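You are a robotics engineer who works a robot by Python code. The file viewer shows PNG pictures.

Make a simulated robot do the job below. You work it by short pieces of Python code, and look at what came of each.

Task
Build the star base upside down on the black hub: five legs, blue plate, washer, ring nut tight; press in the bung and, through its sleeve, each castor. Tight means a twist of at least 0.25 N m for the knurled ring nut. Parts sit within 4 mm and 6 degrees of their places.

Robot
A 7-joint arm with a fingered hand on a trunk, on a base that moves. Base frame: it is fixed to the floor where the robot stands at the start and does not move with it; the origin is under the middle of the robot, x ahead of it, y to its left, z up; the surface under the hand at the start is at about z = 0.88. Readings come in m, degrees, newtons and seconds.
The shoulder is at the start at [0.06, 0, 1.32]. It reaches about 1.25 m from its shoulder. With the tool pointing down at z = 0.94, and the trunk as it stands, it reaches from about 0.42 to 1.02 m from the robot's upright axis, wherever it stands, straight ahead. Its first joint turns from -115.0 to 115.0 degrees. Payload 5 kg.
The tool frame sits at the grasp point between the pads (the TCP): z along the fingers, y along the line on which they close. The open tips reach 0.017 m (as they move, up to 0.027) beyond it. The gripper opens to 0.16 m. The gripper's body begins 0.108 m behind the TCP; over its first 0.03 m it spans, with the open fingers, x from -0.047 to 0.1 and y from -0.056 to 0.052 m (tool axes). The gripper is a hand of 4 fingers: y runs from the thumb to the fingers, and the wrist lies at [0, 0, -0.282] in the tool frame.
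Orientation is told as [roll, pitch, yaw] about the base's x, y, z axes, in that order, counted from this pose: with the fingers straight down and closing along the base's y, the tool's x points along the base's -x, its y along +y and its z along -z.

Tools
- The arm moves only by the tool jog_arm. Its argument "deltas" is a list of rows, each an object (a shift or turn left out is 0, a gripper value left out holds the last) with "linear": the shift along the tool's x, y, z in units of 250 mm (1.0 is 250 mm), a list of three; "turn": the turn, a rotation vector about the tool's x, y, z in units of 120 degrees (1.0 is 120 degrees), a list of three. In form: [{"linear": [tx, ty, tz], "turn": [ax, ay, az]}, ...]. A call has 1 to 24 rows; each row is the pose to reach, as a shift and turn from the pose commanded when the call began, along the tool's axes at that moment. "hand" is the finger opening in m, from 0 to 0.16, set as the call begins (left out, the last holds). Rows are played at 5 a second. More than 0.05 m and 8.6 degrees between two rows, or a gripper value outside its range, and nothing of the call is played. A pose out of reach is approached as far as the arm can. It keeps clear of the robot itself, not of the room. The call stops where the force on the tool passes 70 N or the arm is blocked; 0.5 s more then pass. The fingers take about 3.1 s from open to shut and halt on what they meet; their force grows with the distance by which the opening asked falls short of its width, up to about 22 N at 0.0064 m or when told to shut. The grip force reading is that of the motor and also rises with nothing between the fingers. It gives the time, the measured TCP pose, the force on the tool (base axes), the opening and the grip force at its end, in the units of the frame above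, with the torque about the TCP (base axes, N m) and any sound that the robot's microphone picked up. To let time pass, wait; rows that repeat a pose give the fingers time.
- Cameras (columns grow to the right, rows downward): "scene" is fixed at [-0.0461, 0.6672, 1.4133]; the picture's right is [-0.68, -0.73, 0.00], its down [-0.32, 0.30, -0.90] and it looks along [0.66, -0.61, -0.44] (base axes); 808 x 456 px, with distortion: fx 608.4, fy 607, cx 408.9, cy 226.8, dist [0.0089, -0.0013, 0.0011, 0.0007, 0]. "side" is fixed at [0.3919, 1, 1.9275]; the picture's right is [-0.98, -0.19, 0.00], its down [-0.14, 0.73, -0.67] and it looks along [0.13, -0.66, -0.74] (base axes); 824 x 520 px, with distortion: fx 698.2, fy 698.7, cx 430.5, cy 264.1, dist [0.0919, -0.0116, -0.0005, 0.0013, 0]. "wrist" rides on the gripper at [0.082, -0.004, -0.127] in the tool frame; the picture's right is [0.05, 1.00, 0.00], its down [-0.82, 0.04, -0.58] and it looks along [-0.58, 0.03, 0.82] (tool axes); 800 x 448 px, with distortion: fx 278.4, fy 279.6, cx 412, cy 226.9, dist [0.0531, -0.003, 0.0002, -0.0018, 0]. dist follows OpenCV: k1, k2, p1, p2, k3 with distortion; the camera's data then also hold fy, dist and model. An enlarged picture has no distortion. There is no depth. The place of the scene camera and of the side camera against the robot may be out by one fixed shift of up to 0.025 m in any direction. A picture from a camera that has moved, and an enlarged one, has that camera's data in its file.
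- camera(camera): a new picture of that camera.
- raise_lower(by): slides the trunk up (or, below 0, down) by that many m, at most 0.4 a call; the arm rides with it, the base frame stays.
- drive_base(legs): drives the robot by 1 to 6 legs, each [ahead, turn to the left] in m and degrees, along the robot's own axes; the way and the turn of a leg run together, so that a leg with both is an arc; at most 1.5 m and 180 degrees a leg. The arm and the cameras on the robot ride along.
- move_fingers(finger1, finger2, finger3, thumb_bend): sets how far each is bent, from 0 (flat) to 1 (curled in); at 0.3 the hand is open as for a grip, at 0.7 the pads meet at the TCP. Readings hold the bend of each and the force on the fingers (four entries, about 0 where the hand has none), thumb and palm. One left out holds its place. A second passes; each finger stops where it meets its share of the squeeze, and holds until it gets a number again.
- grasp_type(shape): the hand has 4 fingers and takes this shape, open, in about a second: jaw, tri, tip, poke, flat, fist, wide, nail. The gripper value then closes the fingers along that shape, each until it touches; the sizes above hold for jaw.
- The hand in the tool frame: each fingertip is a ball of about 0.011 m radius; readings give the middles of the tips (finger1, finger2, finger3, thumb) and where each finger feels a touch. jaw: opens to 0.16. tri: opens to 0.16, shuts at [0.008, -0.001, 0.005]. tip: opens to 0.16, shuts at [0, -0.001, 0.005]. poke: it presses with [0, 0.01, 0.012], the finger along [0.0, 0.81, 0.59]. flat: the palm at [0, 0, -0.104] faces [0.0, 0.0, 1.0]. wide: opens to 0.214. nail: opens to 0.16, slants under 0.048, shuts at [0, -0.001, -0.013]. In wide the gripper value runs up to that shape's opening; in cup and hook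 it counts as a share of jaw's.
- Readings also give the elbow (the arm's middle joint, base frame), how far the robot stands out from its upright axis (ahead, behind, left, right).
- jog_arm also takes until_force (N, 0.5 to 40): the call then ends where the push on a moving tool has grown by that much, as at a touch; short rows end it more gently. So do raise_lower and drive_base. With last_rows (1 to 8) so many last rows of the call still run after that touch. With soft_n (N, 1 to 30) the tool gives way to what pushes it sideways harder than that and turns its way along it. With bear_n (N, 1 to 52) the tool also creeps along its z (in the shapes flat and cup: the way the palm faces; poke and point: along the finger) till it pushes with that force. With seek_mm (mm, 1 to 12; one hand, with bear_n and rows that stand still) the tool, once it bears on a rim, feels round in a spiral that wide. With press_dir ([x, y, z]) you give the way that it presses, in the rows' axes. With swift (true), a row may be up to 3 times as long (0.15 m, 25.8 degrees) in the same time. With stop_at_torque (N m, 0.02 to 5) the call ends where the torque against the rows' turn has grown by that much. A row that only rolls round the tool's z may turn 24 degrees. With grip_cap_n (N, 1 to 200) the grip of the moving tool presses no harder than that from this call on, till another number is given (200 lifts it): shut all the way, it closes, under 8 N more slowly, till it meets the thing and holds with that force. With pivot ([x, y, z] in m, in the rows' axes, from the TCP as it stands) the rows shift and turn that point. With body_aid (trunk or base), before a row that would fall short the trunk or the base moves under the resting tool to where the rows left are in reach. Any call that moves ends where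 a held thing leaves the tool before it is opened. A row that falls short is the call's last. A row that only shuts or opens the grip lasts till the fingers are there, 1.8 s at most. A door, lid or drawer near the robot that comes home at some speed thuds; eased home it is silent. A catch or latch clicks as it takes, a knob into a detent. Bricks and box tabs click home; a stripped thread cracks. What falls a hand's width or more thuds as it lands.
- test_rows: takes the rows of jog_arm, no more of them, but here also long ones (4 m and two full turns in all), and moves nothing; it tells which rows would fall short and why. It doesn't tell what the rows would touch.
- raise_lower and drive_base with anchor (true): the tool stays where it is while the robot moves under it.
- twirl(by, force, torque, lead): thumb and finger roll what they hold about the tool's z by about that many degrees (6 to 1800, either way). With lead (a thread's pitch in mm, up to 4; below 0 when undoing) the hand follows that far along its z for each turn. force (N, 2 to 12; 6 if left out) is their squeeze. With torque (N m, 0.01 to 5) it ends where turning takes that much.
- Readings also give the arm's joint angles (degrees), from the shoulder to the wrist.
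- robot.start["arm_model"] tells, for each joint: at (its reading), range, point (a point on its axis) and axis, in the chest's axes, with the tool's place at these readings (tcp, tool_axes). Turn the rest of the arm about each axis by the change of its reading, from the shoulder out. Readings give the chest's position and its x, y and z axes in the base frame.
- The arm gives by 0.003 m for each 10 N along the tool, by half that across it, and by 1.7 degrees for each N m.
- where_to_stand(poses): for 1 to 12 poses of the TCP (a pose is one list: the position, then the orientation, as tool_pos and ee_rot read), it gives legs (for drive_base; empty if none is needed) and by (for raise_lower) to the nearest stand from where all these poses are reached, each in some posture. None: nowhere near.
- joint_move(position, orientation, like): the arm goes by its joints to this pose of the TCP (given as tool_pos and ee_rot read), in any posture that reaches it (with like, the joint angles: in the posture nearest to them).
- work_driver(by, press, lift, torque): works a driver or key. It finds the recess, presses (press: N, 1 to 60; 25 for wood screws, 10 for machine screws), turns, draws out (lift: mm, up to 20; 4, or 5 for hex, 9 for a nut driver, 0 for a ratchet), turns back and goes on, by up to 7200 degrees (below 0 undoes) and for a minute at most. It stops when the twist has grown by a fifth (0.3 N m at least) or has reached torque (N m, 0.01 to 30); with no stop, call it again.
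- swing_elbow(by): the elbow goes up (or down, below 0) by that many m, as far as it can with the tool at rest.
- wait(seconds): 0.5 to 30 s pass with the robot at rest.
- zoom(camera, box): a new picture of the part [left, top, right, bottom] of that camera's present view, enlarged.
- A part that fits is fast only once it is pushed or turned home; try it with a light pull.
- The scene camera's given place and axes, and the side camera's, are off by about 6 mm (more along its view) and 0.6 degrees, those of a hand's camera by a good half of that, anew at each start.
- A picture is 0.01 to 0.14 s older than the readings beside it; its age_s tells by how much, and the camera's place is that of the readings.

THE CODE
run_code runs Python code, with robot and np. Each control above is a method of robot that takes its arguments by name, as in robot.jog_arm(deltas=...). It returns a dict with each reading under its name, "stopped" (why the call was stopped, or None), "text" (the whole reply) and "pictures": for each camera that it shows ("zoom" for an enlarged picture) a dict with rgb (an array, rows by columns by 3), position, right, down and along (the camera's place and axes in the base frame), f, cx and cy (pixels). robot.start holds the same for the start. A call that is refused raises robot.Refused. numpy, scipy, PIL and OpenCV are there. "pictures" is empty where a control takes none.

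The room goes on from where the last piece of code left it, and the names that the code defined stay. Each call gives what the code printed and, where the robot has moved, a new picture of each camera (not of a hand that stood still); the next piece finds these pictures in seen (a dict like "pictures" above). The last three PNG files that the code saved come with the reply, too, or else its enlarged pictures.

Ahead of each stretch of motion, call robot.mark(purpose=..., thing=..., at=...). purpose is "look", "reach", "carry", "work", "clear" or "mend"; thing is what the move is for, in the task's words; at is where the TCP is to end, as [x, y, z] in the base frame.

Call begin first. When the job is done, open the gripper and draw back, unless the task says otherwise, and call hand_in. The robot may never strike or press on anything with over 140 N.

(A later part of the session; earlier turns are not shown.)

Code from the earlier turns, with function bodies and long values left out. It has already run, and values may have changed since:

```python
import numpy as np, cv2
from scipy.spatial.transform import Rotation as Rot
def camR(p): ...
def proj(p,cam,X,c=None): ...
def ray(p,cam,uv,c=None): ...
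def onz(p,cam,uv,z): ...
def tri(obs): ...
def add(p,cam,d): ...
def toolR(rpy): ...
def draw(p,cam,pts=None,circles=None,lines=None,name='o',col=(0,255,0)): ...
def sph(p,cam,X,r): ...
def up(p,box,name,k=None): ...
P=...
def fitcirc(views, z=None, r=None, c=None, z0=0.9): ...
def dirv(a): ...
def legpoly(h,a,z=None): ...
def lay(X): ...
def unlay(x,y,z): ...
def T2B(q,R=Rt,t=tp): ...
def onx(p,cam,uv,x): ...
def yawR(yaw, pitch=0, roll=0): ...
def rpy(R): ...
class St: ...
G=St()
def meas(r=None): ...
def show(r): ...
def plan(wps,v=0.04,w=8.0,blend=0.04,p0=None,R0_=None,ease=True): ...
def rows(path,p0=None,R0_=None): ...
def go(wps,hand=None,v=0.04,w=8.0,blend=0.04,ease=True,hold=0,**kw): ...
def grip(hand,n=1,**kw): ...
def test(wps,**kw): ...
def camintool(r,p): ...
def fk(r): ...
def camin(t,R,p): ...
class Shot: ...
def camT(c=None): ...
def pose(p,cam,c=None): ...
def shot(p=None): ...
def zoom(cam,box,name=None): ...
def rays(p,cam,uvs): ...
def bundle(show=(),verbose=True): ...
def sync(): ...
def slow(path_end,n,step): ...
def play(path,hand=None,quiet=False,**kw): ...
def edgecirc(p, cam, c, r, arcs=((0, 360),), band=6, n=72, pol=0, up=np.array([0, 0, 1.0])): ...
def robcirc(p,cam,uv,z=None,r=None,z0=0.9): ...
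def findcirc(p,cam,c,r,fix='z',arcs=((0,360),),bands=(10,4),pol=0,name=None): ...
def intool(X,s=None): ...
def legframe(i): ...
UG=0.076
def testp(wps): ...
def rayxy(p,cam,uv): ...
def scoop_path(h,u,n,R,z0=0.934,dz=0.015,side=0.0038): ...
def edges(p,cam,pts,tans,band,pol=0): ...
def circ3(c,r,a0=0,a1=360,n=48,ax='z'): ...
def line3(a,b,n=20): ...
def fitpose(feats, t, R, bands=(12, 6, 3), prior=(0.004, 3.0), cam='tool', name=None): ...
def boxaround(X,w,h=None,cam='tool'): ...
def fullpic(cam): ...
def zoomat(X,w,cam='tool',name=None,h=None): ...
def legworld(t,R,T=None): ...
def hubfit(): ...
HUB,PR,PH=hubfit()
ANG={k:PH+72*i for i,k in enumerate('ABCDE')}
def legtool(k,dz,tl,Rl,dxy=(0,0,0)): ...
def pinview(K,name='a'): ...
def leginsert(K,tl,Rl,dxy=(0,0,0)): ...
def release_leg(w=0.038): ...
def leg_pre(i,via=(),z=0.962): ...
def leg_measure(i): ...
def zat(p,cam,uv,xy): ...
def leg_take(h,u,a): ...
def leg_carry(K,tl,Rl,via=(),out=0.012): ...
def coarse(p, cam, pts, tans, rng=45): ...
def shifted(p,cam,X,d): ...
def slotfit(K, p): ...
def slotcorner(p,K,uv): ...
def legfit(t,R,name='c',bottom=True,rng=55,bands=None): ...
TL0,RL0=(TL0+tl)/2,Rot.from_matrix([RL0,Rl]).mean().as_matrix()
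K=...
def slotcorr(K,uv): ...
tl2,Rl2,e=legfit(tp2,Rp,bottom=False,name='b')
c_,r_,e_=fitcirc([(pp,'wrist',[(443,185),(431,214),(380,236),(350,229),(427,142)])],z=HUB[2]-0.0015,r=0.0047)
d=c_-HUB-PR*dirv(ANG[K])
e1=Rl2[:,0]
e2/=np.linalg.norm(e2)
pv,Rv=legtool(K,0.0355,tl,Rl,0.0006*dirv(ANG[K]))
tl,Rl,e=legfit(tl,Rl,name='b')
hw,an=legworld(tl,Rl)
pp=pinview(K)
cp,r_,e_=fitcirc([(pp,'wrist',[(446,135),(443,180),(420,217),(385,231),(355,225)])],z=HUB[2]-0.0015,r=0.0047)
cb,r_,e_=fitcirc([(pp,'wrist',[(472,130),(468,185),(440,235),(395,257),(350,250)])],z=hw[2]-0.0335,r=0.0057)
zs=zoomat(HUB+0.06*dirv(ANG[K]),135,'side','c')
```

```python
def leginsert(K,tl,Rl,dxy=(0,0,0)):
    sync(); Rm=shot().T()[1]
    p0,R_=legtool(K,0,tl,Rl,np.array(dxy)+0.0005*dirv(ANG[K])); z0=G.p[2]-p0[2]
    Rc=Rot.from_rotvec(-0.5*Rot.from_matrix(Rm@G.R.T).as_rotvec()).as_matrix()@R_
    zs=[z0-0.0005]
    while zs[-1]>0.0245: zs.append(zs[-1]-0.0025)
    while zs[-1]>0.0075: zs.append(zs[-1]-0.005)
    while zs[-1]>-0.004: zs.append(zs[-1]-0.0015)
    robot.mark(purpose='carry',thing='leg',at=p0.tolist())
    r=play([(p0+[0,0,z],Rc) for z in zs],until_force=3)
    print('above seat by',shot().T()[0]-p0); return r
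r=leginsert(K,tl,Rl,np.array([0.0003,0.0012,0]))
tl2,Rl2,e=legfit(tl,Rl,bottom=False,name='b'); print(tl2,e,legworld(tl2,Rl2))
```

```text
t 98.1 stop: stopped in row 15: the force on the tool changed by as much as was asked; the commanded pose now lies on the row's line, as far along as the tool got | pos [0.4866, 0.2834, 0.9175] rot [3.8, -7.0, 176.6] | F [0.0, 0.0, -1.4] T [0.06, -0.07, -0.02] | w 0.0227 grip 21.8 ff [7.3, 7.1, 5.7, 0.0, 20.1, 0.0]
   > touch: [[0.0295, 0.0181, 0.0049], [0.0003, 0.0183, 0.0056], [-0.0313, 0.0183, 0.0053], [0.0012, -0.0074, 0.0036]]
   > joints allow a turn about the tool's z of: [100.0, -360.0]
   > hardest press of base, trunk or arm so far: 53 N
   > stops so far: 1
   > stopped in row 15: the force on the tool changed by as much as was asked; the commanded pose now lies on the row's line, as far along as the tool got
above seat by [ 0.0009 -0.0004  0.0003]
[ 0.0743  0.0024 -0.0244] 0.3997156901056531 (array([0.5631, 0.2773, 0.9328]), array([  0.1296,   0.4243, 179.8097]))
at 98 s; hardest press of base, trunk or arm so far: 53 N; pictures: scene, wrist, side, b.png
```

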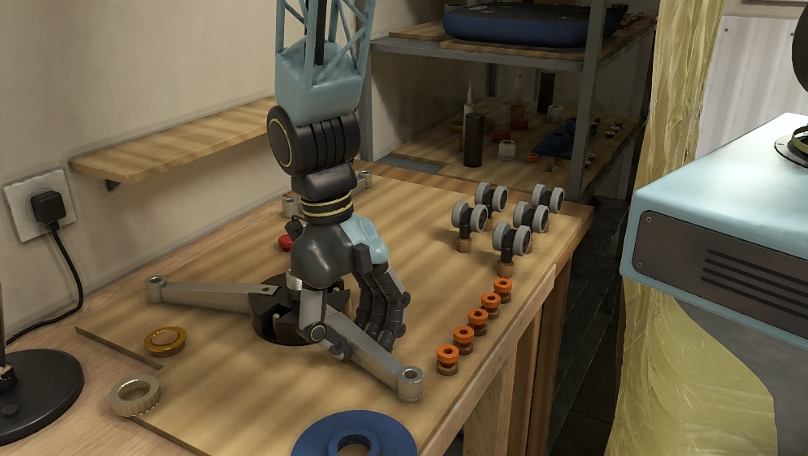

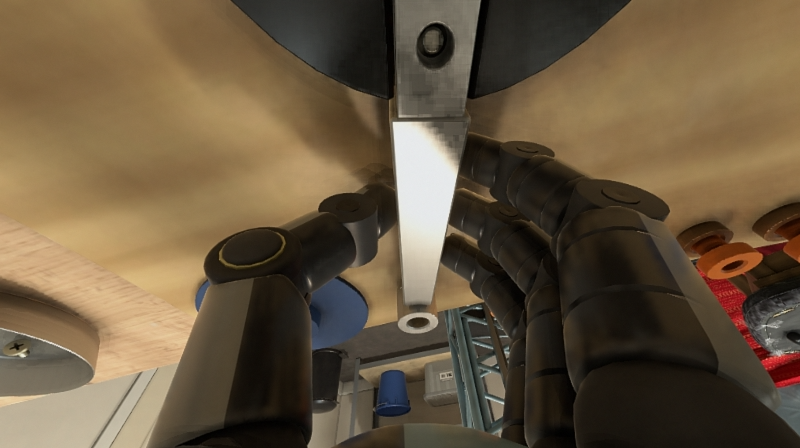

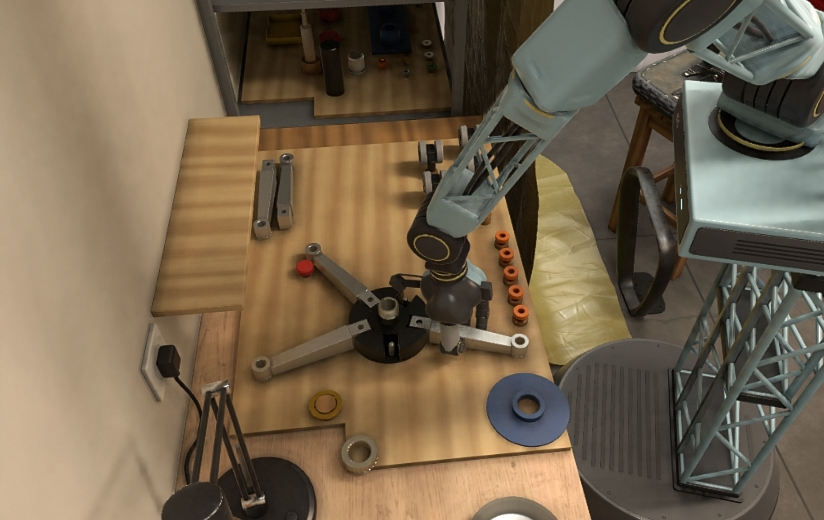

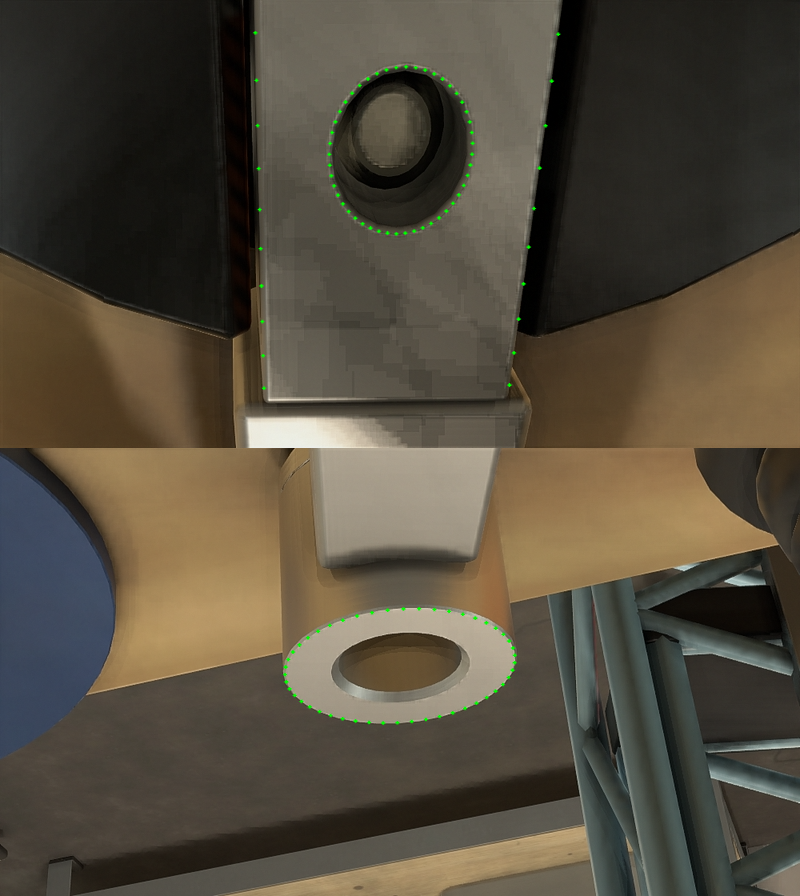

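```python
def legdist(X,h,a):
    d=np.array(X)-h; u,v,w=d@dirv(a)*1000,d@dirv(a+90)*1000,d[2]*1000
    out=[]
    def box(u0,u1,hw,top): 
        du=max(u0-u,0,u-u1); return np.sqrt(du**2+max(abs(v)-hw,0)**2+max(w-top,0)**2)
    out.append(box(-15,21.5,11.8,0))
    uc=np.clip(u,21.5,168); out.append(box(21.5,168,14.1-(uc-21.5)*4.8/148,-0.3-(uc-21.5)*15.3/148))
    out.append(np.hypot(max(np.hypot(u-178.3,v)-15.2,0),max(w+6.3,0)))
    return min(out)
h4,u4,a4=legframe(4); h5,u5,a5=legframe(5); n4=dirv(a4+90)
for u0 in (10,20,30,40,50,60,76):
    best=None
    for x in np.arange(18,28,0.25):
        for z in np.arange(-15,12,0.25):
            B=[h4+(u0+du)*u4/1000+x*n4/1000+[0,0,z/1000] for du in (-30,0,30)]
            if all(legdist(b,h4,a4)>=10.3 and legdist(b,h5,a5)>=10.3 for b in B):
                if best is None or z<best[1]: best=(x,z)
                break
    print(u0,best,[round(-0.3-max(u0+du-21.5,0)*15.3/148,1) for du in (-30,0,30)])
print(lay(P['s5']),lay(h5),lay(h4))
```

```text
10 (np.float64(23.0), np.float64(2.0)) [-0.3, -0.3, -2.2]
20 (np.float64(24.5), np.float64(0.25)) [-0.3, -0.3, -3.2]
30 (np.float64(24.0), np.float64(1.25)) [-0.3, -1.2, -4.3]
40 (np.float64(23.0), np.float64(2.25)) [-0.3, -2.2, -5.3]
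50 (np.float64(23.5), np.float64(4.0)) [-0.3, -3.2, -6.3]
60 (np.float64(22.25), np.float64(4.75)) [-1.2, -4.3, -7.4]
76 (np.float64(19.5), np.float64(5.5)) [-2.8, -5.9, -9.0]
[ 0.9097 -0.1879  0.9257] [ 0.9037 -0.3657  0.932 ] [ 0.8655 -0.2125  0.932 ]
at 98 s; hardest press of base, trunk or arm so far: 53 N; pictures: none, as the robot has not moved
```

```python
sync(); release_leg(0.040)
R4=yawR(a4); pre=h4+0.035*u4+(0.0235-0.0755)*n4; pre[2]=0.962; print(lay(pre))
robot.mark(purpose='reach',thing='leg',at=pre.tolist())
r=go([(np.r_[G.p[:2],0.995],yawR(-178,0,-2),0.03),(unlay(0.62,-0.06,1.005),yawR(-125),0.07),(pre-0.02*n4+[0,0,0.022],R4,0.02),(pre,R4)],hand=0.13)
print(r['fingertips'],r['elbow'])
wa=zoomat(intool(h4+0.02*u4),260,name='a')
zs=zoom('side',[215,80,375,250],'b'); zq=zoom('scene',[270,90,430,230],'c')
print(proj(wa,'wrist',[h4,P['s5']]))
```

```text
t 101.0 stop: None | pos [0.4871, 0.2815, 0.9156] rot [3.8, -7.1, 176.6] | F [-0.4, 0.0, 0.4] T [-0.02, 0.03, 0.01] | w 0.0409 grip 0.0 ff [0.0, 0.0, 0.1, 0.1, 0.0, 0.0]
   > mean force: [-0.05, -0.08, 0.22]
   > joints allow a turn about the tool's z of: [100.0, -360.0]
   > hardest press of base, trunk or arm so far: 53 N
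   > stops so far: 1
[ 0.8136 -0.2478  0.962 ]
t 105.3 stop: None | pos [0.8479, 0.0062, 0.9632] rot [-0.1, 0.0, -72.2] | F [1.1, 0.7, 0.1] T [-0.05, 0.0, 0.02] | w 0.1303 grip 0.0 ff [0.0, 0.1, 0.0, 0.1, 0.0, 0.0]
   > joints allow a turn about the tool's z of: [230.0, -190.0]
   > hardest press of base, trunk or arm so far: 53 N
   > stops so far: 1
[[0.0294, 0.0747, 0.0068], [0.0003, 0.0751, 0.0061], [-0.0303, 0.075, 0.0069], [0.0, -0.0778, 0.0035]] [0.5027, 0.0259, 1.551]
[[435.284  117.5074]
 [719.0051 -22.1627]]
at 105 s; hardest press of base, trunk or arm so far: 53 N; pictures: scene, wrist, side, a.png, b.png, c.png
```

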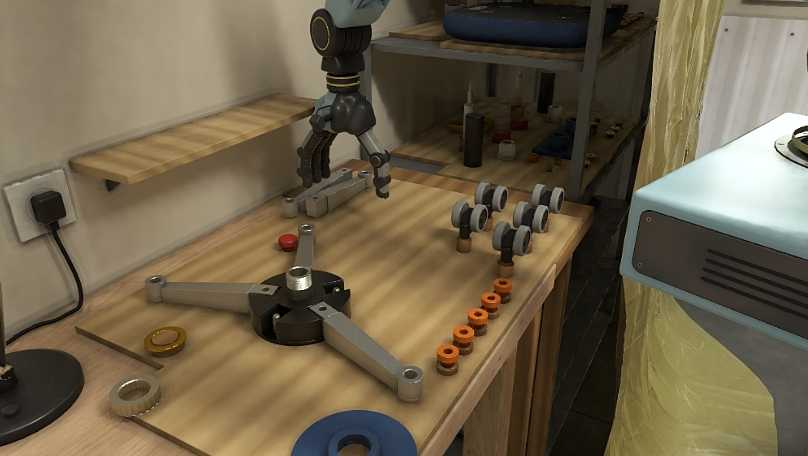

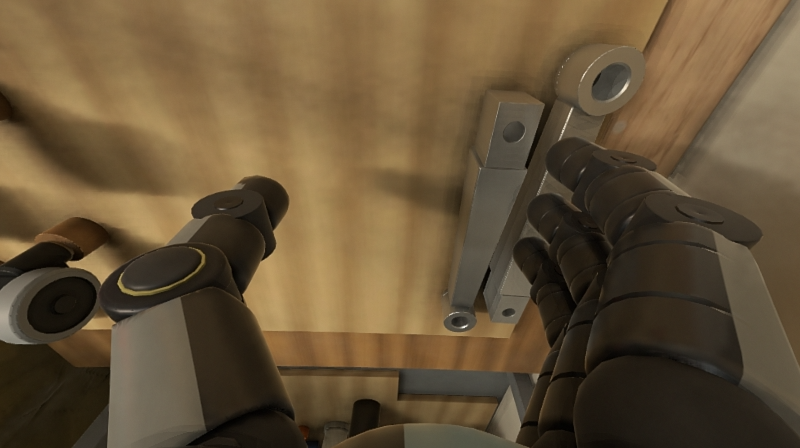

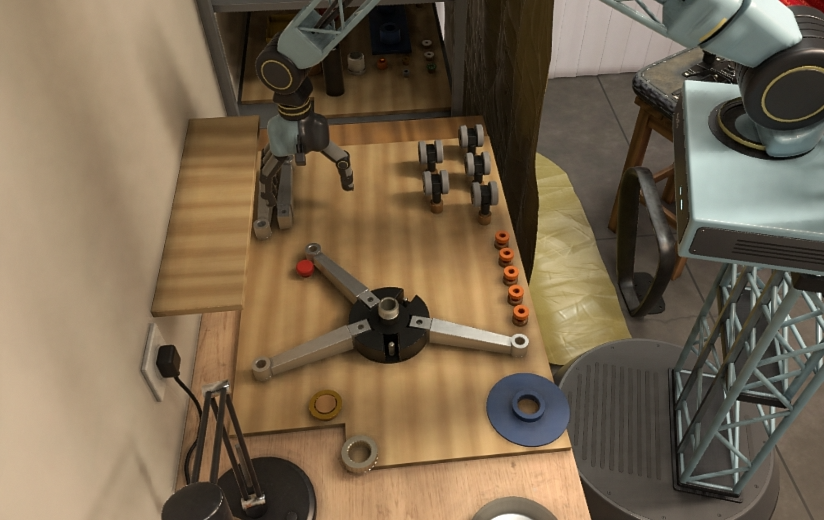

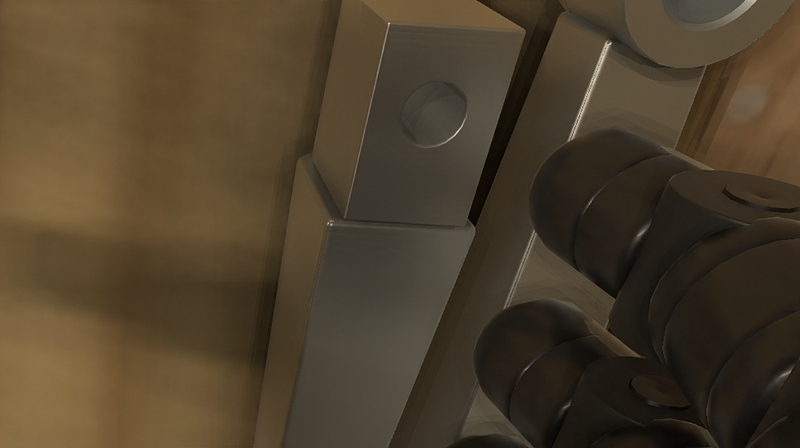

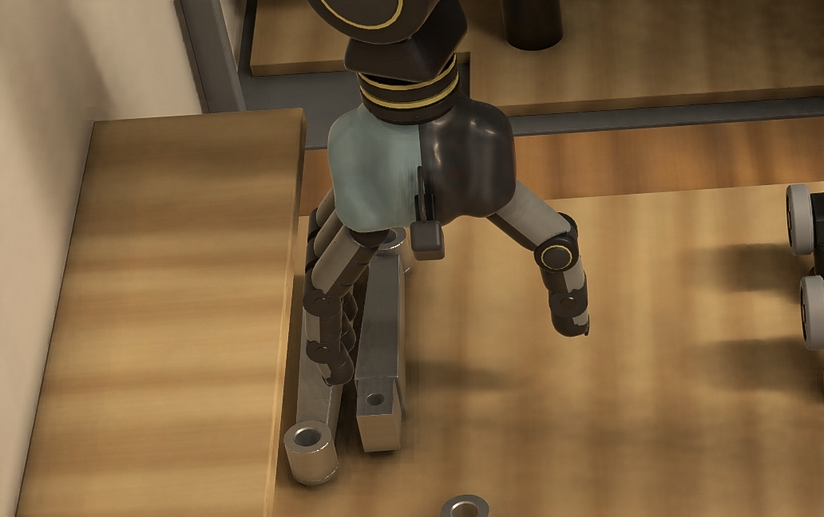

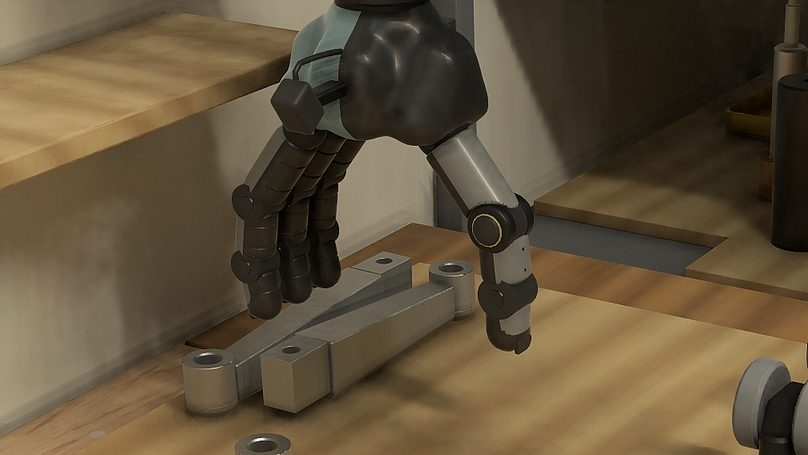

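```python
hw=onz(wa,'wrist',(434,114),h4[2]); print(hw-h4); sync()
b=hw+0.035*u4+(0.0235-0.075)*n4+[0,0,0.0065]
pts=[(0,0.014),(0,0.008),(0,0.0045),(0.0012,0.003),(0.003,0.0015),(0.006,-0.001),(0.010,-0.004),(0.014,-0.007),(0.018,-0.009)]
robot.mark(purpose='work',thing='leg',at=(b-0.018*n4-[0,0,0.009]).tolist())
r=play([(b-x*n4+[0,0,z],R4) for x,z in pts],until_force=5)
zs=zoom('side',[235,140,335,250],'b')
```

```text
[-0.0006  0.0005  0.    ]
t 107.0 stop: stopped in row 5: the force on the tool changed by as much as was asked; the commanded pose now lies on the row's line, as far along as the tool got | pos [0.8521, 0.0078, 0.9453] rot [0.1, 0.0, -72.4] | F [0.2, -0.2, 1.3] T [-0.02, -0.07, -0.06] | w 0.1303 grip 0.1 ff [0.1, 0.0, 1.1, 0.0, 0.0, 0.0]
   > touch: [-, -, [-0.0373, 0.0812, 0.0182], -]
   > joints allow a turn about the tool's z of: [230.0, -190.0]
   > hardest press of base, trunk or arm so far: 53 N
   > stops so far: 1
   > stopped in row 5: the force on the tool changed by as much as was asked; the commanded pose now lies on the row's line, as far along as the tool got
at 107 s; hardest press of base, trunk or arm so far: 53 N; pictures: scene, wrist, side, b.png
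```

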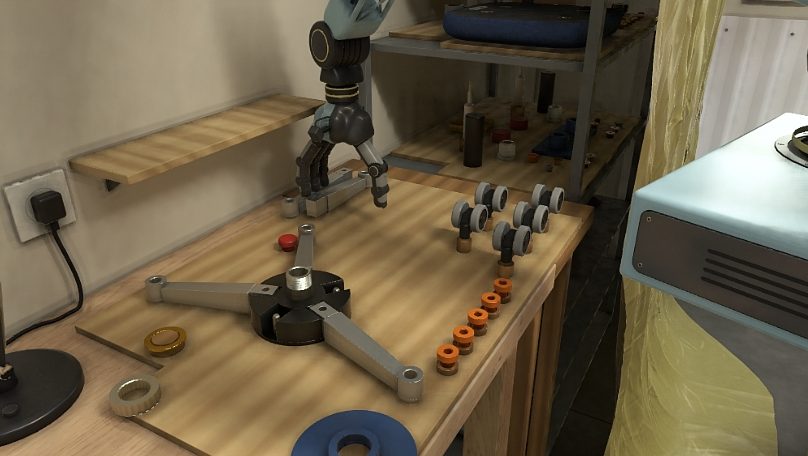

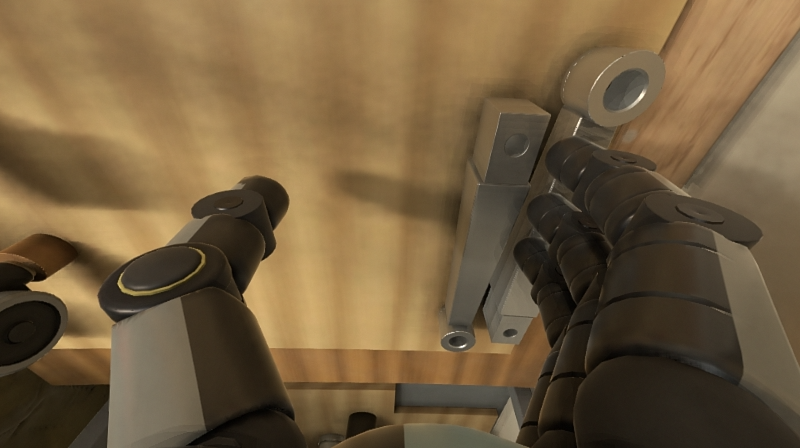

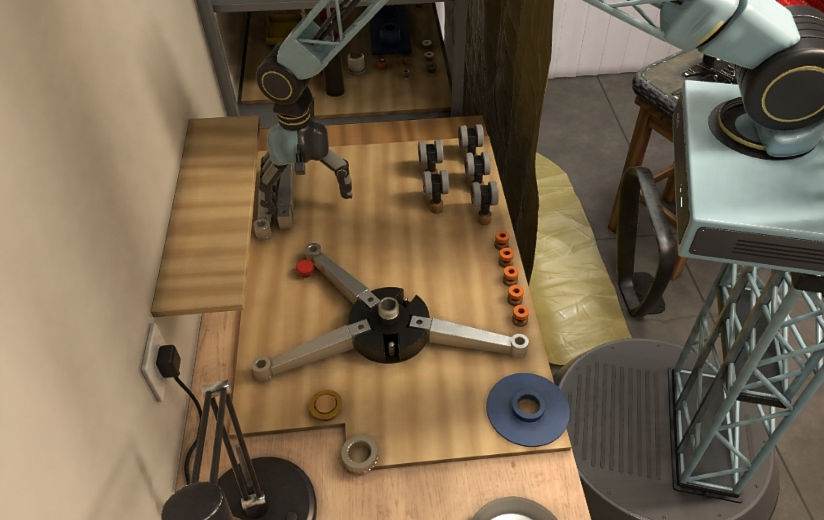

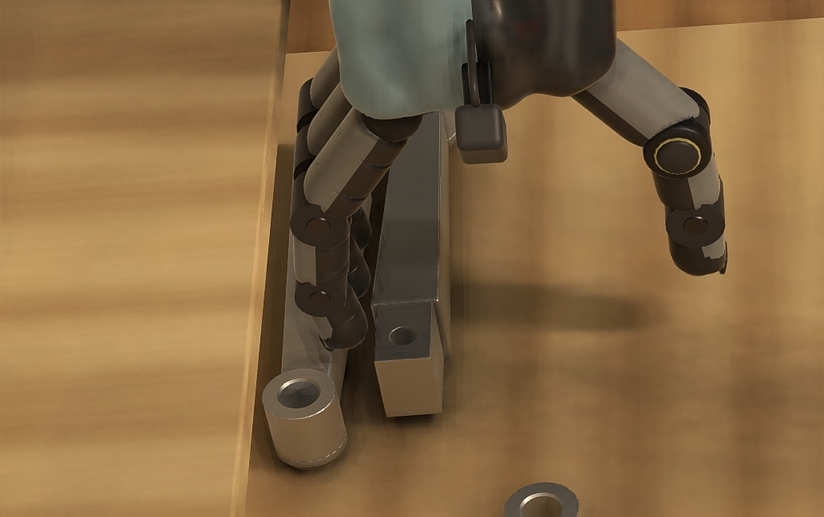

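```python
sync(); b=G.p.copy(); print(lay(b))
pts=[(0.002,0.0005),(0.004,-0.0005),(0.0055,-0.002),(0.0075,-0.0045),(0.0105,-0.0075),(0.014,-0.0105),(0.018,-0.0135),(0.023,-0.015)]
r=play([(b-x*n4+[0,0,z],R4) for x,z in pts],until_force=5)
zs=zoom('side',[235,140,335,250],'b')
```

```text
[ 0.8158 -0.2474  0.9449]
t 108.5 stop: stopped in row 5: the force on the tool changed by as much as was asked; the commanded pose now lies on the row's line, as far along as the tool got | pos [0.8496, 0.0074, 0.943] rot [0.8, -0.1, -72.2] | F [0.0, 0.7, 2.6] T [-0.01, -0.26, 0.06] | w 0.1313 grip 0.0 ff [0.0, 0.0, 2.8, 0.0, 0.1, 0.0]
   > touch: [-, -, [-0.0371, 0.0816, 0.0182], -]
   > joints allow a turn about the tool's z of: [230.0, -190.0]
   > hardest press of base, trunk or arm so far: 53 N
   > stops so far: 1
   > stopped in row 5: the force on the tool changed by as much as was asked; the commanded pose now lies on the row's line, as far along as the tool got
at 109 s; hardest press of base, trunk or arm so far: 53 N; pictures: scene, wrist, side, b.png
```

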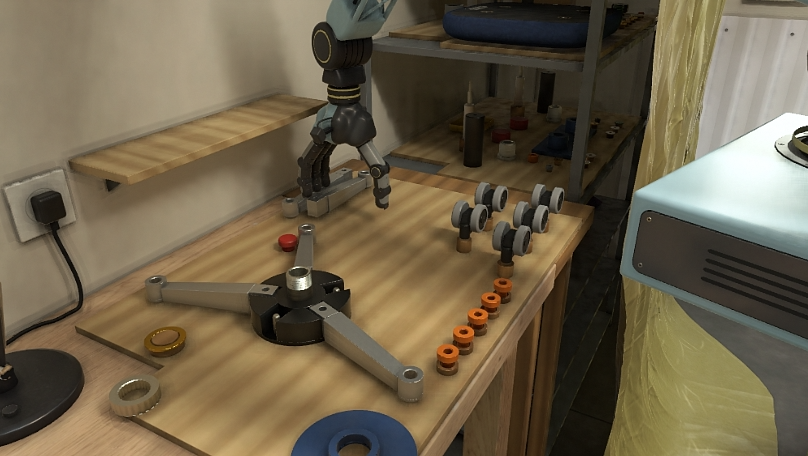

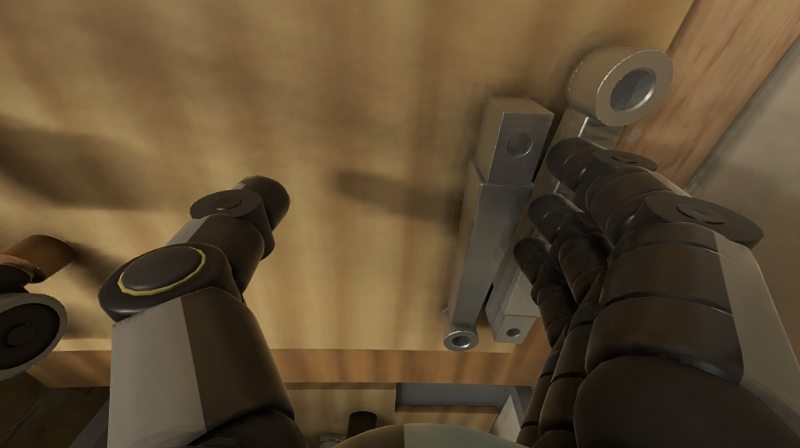

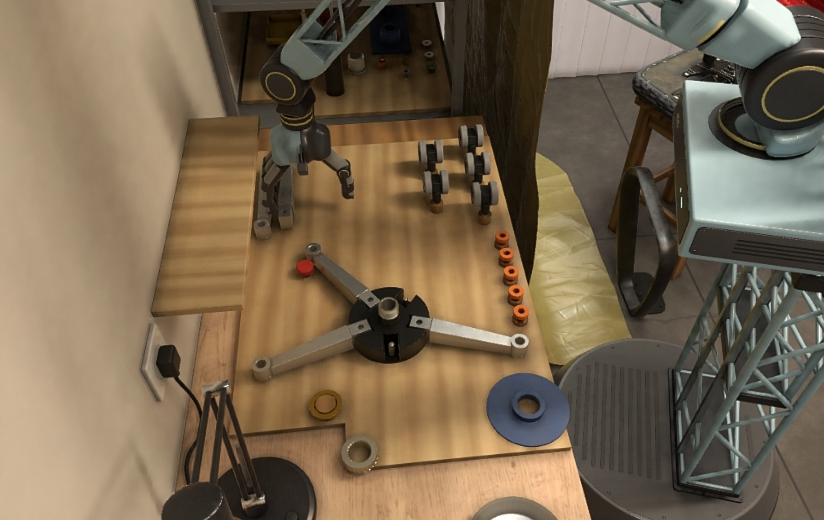

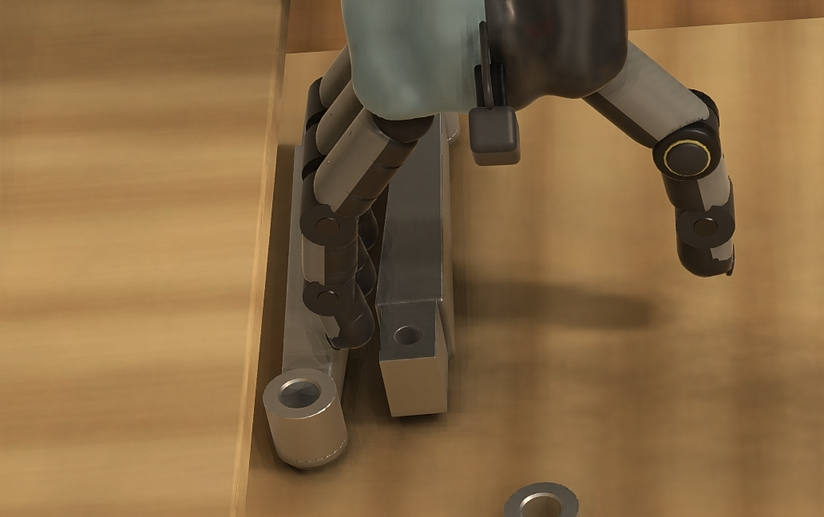

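```python
G.R=R4; sync(); b=G.p.copy(); print(lay(b))
pts=[(0.0,0.001,-3),(0.002,0.001,-6),(0.005,0.001,-6),(0.008,0.0005,-6),(0.011,-0.002,-6),(0.015,-0.006,-5),(0.019,-0.010,-3),(0.024,-0.013,-1),(0.027,-0.014,0)]
r=play([(b-x*n4+[0,0,z],yawR(a4,p)) for x,z,p in pts],until_force=5)
zs=zoom('side',[235,140,335,250],'b')
```

```text
[ 0.8129 -0.2482  0.9428]
t 110.9 stop: None | pos [0.8252, -0.0009, 0.9272] rot [0.0, -0.2, -72.2] | F [0.1, 0.4, 0.5] T [-0.01, -0.07, 0.05] | w 0.1302 grip 0.0 ff [0.1, 0.1, 0.7, 0.0, 0.1, 0.0]
   > touch: [-, -, [-0.0325, 0.066, 0.0054], -]
   > joints allow a turn about the tool's z of: [230.0, -190.0]
   > hardest press of base, trunk or arm so far: 53 N
   > stops so far: 1
at 111 s; hardest press of base, trunk or arm so far: 53 N; pictures: scene, wrist, side, b.png
```

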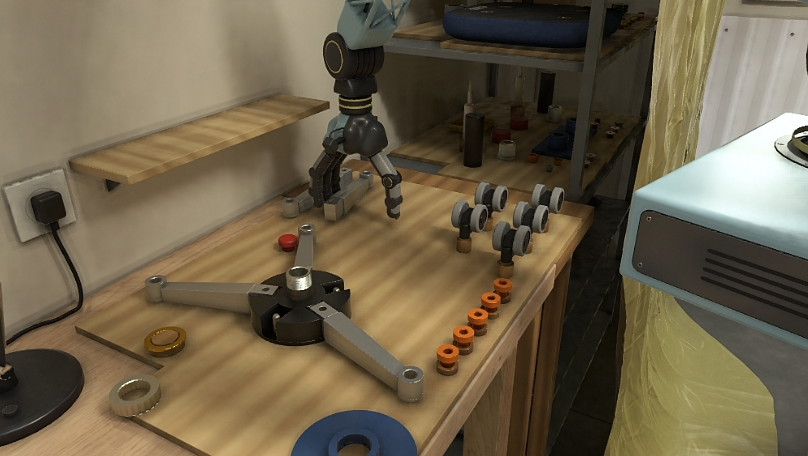

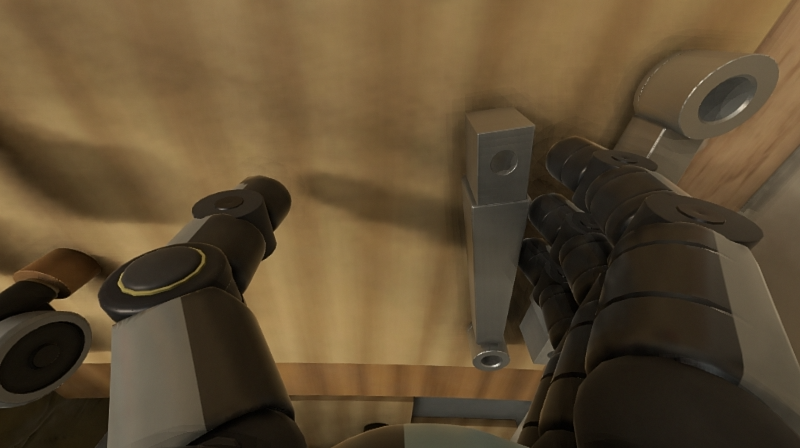

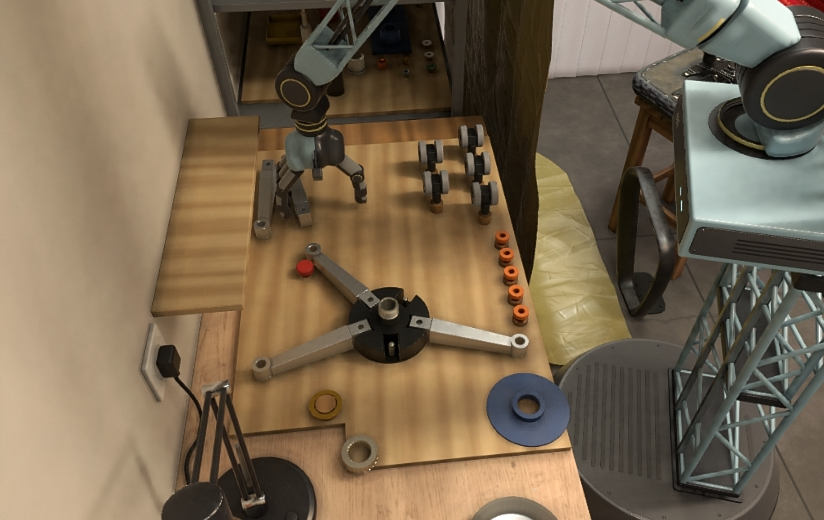

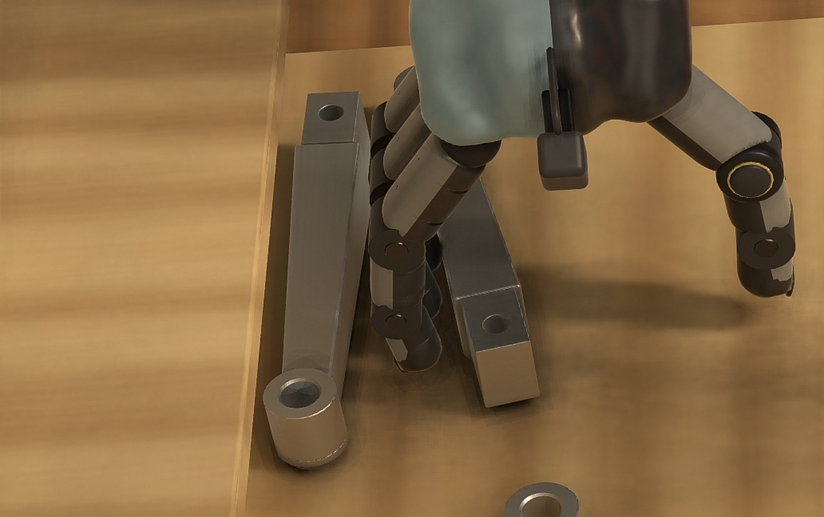

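```python
fp=fullpic('wrist'); hw=onz(fp,'wrist',(504,162),h4[2]); sw=onz(fp,'wrist',(490,359),P['s4'][2]); uu=sw-hw; uu[2]=0; print(lay(hw),lay(sw),np.linalg.norm(uu)); uu/=np.linalg.norm(uu)
sync(); b=G.p.copy(); f3=b-0.03*R4[:,0]+0.075*n4; ucur=(f3-hw)@uu; print('finger3 at u',ucur)
e_=b+(0.107-ucur)*uu+0.001*n4; e_[2]=0.921; print(lay(e_))
robot.mark(purpose='reach',thing='leg',at=e_.tolist())
r=go([(b+0.002*n4+0.003*uu,R4,0.002),(e_,R4)],v=0.012)
robot.mark(purpose='work',thing='leg',at=e_.tolist())
r=play([(e_-[0,0,0.001*min(1,i/8)],yawR(a4,0,-3.5*max(0,i-3)/7)) for i in range(1,11)],hand=0.038)
print(r['fingertips'])
```

```text
[ 0.8265 -0.215   0.932 ] [ 0.8609 -0.3872  0.9257] 0.17554196028951208
finger3 at u 0.06824214480481272
[ 0.7958 -0.2858  0.921 ]
t 112.5 stop: None | pos [0.8435, -0.0349, 0.9199] rot [-0.1, -0.2, -72.2] | F [-0.3, 0.3, -0.5] T [-0.02, 0.0, -0.03] | w 0.1307 grip 0.2 ff [0.1, 0.1, 0.1, 0.0, 0.1, 0.1]
   > joints allow a turn about the tool's z of: [230.0, -190.0]
   > hardest press of base, trunk or arm so far: 53 N
   > stops so far: 1
t 118.6 stop: stopped in row 5: the held thing left the tool; the commanded pose is now the measured one | pos [0.8438, -0.0346, 0.9199] rot [0.0, -0.2, -72.2] | F [1.0, 0.3, 1.1] T [0.02, 0.0, 0.0] | w 0.0362 grip 0.1 ff [0.0, 0.0, 0.7, 0.0, 0.0, 0.0]
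   > touch: [-, -, [-0.032, 0.0202, 0.0068], -]
   > joints allow a turn about the tool's z of: [230.0, -190.0]
   > hardest press of base, trunk or arm so far: 53 N
   > stops so far: 1
   > stopped in row 5: the held thing left the tool; the commanded pose is now the measured one
[[0.0303, 0.0291, 0.0075], [0.0006, 0.0291, 0.0067], [-0.0295, 0.0298, 0.0063], [-0.0001, -0.0318, 0.004]]
at 119 s; hardest press of base, trunk or arm so far: 53 N; pictures: scene, wrist, side
```

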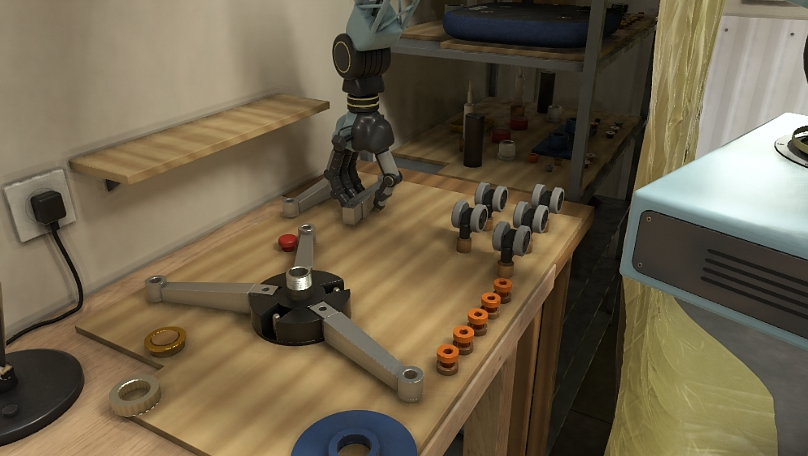

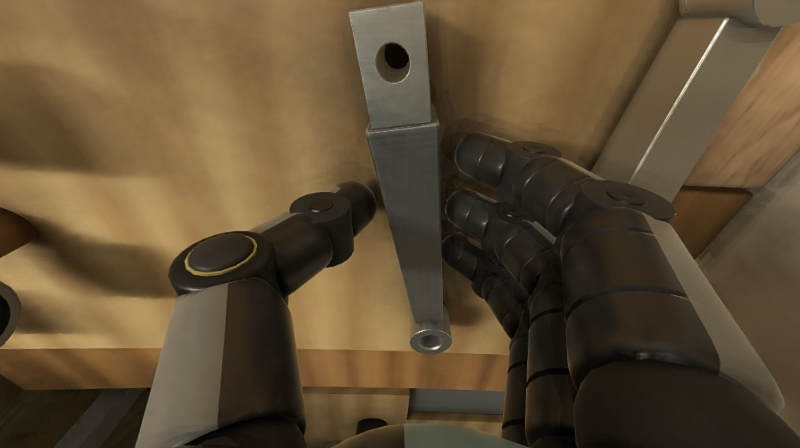

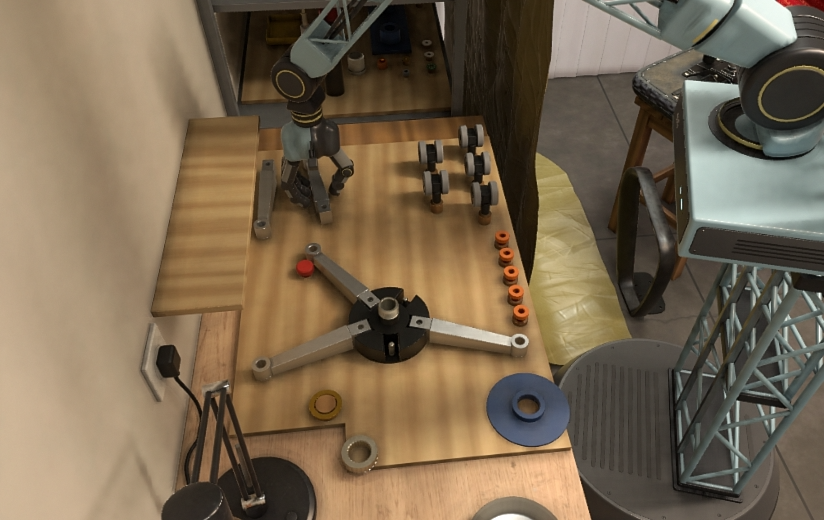

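```python
fp=fullpic('wrist'); hw=onz(fp,'wrist',(393,62),h4[2]); sw=onz(fp,'wrist',(430,341),P['s4'][2]); uu=sw-hw; uu[2]=0; print(lay(hw),lay(sw),np.linalg.norm(uu)); uu/=np.linalg.norm(uu)
aa=np.degrees(np.arctan2(uu[1],uu[0])); sync(); Rg=yawR(aa-2.5,0,-3.5)
tg=hw+UG*uu-0.003*dirv(aa+90); tg[2]=0.9185; print(aa,tg-G.p)
robot.mark(purpose='reach',thing='leg',at=tg.tolist())
r=go([(tg,Rg)],v=0.004,w=4)
r=grip(0.0,n=1)
tl,Rl,e=legfit(TL0,RL0); print(tl,e,legworld(tl,Rl),r['finger forces'])
```

```text
[ 0.7837 -0.2173  0.932 ] [ 0.8149 -0.3918  0.9257] 0.177287625625495
-62.47295042655862 [ 0.0013 -0.0066 -0.0016]
t 120.2 stop: None | pos [0.8458, -0.0417, 0.919] rot [3.5, 0.1, -65.2] | F [-0.3, 0.9, -0.2] T [0.01, -0.01, 0.03] | w 0.0368 grip 0.0 ff [0.0, 0.0, 0.1, 0.0, 0.1, 0.1]
   > joints allow a turn about the tool's z of: [240.0, -180.0]
   > hardest press of base, trunk or arm so far: 53 N
   > stops so far: 1
t 121.7 stop: None | pos [0.846, -0.0437, 0.9184] rot [3.7, 0.1, -65.3] | F [0.1, 0.3, 0.0] T [-0.02, -0.04, -0.01] | w 0.0223 grip 22.2 ff [7.6, 6.8, 6.9, 0.1, 21.1, 0.0]
   > mean force: [0.37, 0.6, 0.25]
   > touch: [[0.0298, 0.0123, 0.0061], [0.0001, 0.0121, 0.0053], [-0.0313, 0.0145, 0.0071], [0.0006, -0.0137, 0.0041]]
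   > joints allow a turn about the tool's z of: [240.0, -180.0]
   > hardest press of base, trunk or arm so far: 53 N
   > stops so far: 1
[ 0.076  -0.0037 -0.0145] 0.39003482529667743 (array([0.8098, 0.0237, 0.9327]), array([ -0.2925,   0.1459, -61.8628])) [7.6, 6.8, 6.9, 0.1, 21.1, 0.0]
at 122 s; hardest press of base, trunk or arm so far: 53 N; pictures: scene, wrist, side, c.png
```

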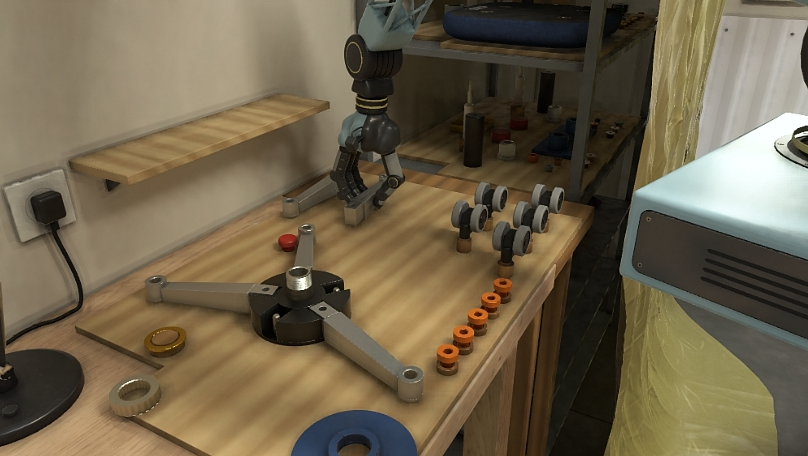

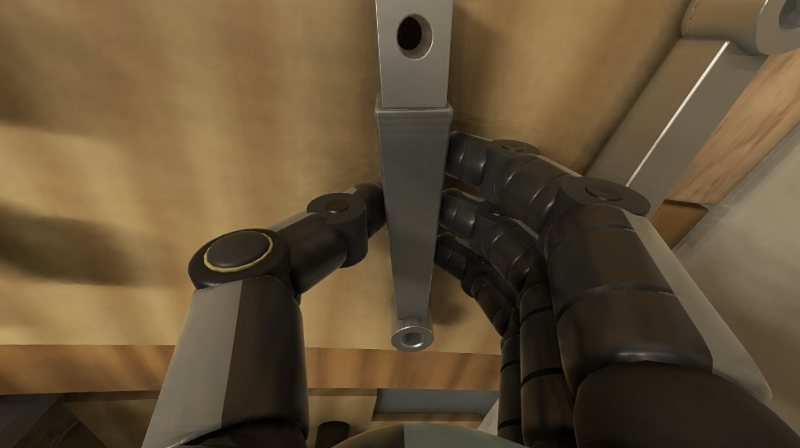

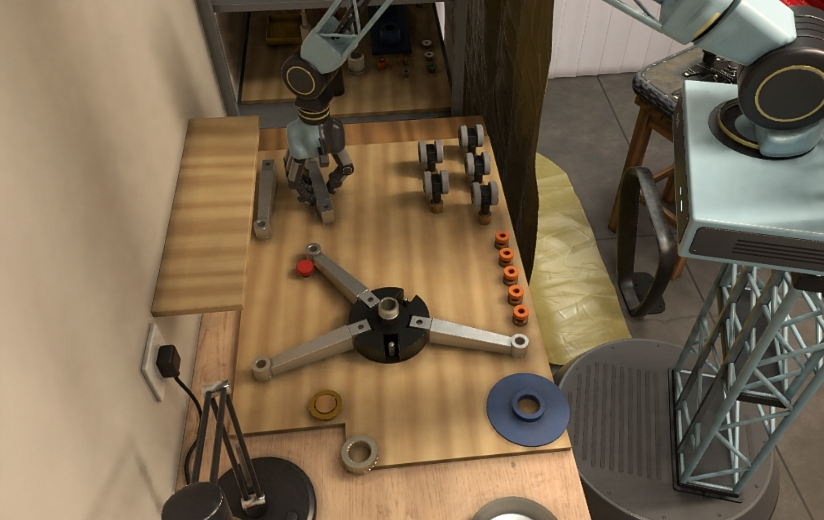

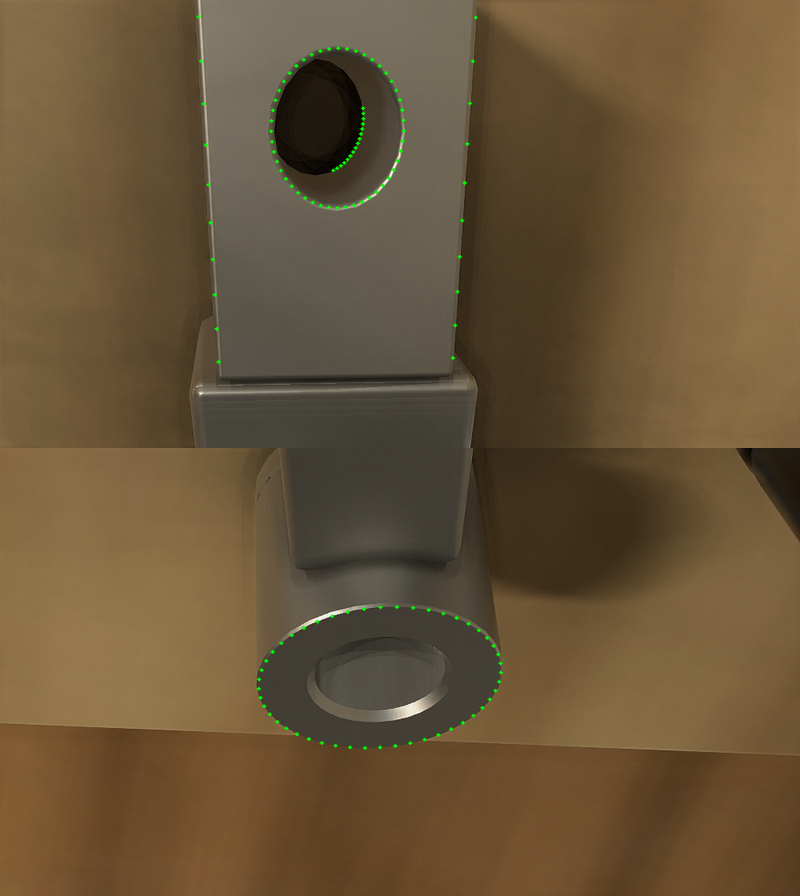

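```python
def leg_carry(K,tl,Rl,via=(),out=0.008,fit=True):
    sync(); pv,Rv=legtool(K,0.0375,tl,Rl,0.0005*dirv(ANG[K]))
    robot.mark(purpose='carry',thing='leg',at=legtool(K,0,tl,Rl)[0].tolist())
    r=go([(G.p+[0,0,0.057],None,0.02)]+list(via)+[(pv+[0,0,0.022],Rv,0.012),(pv,Rv)],v=0.035,hold=1)
    if not fit: return
    t_,R_,e=legfit(tl,Rl,name='b'); hw,an=legworld(t_,R_); print(t_,e,an,ANG[K],'off',hw-HUB-PR*dirv(ANG[K]),r['elbow'])
    G.pp=pinview(K); return t_,R_
K='D'; tl,Rl=leg_carry(K,tl,Rl,via=[(unlay(0.69,-0.12,0.978),yawR(-92,0,-4),0.06)])
```

```text
t 124.9 stop: None | pos [0.5767, 0.1521, 0.955] rot [3.9, -0.2, -111.7] | F [-0.2, 0.0, -2.3] T [0.03, 0.0, -0.03] | w 0.0218 grip 22.3 ff [7.2, 6.6, 6.7, 0.0, 20.5, 0.0]
   > touch: [[0.0292, 0.0121, 0.0066], [-0.0005, 0.0132, 0.0054], [-0.0309, 0.014, 0.0047], [0.0017, -0.0142, 0.0037]]
   > joints allow a turn about the tool's z of: [200.0, -280.0]
   > hardest press of base, trunk or arm so far: 53 N
   > stops so far: 1
[ 0.0759 -0.0034 -0.015 ] 0.24648213643050407 [  -0.3105    0.3114 -108.4994] 251.5846573257846 off [0.0009 0.0004 0.0448] [0.3833, 0.1621, 1.6654]
at 125 s; hardest press of base, trunk or arm so far: 53 N; pictures: scene, wrist, side, b.png, a.png
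```

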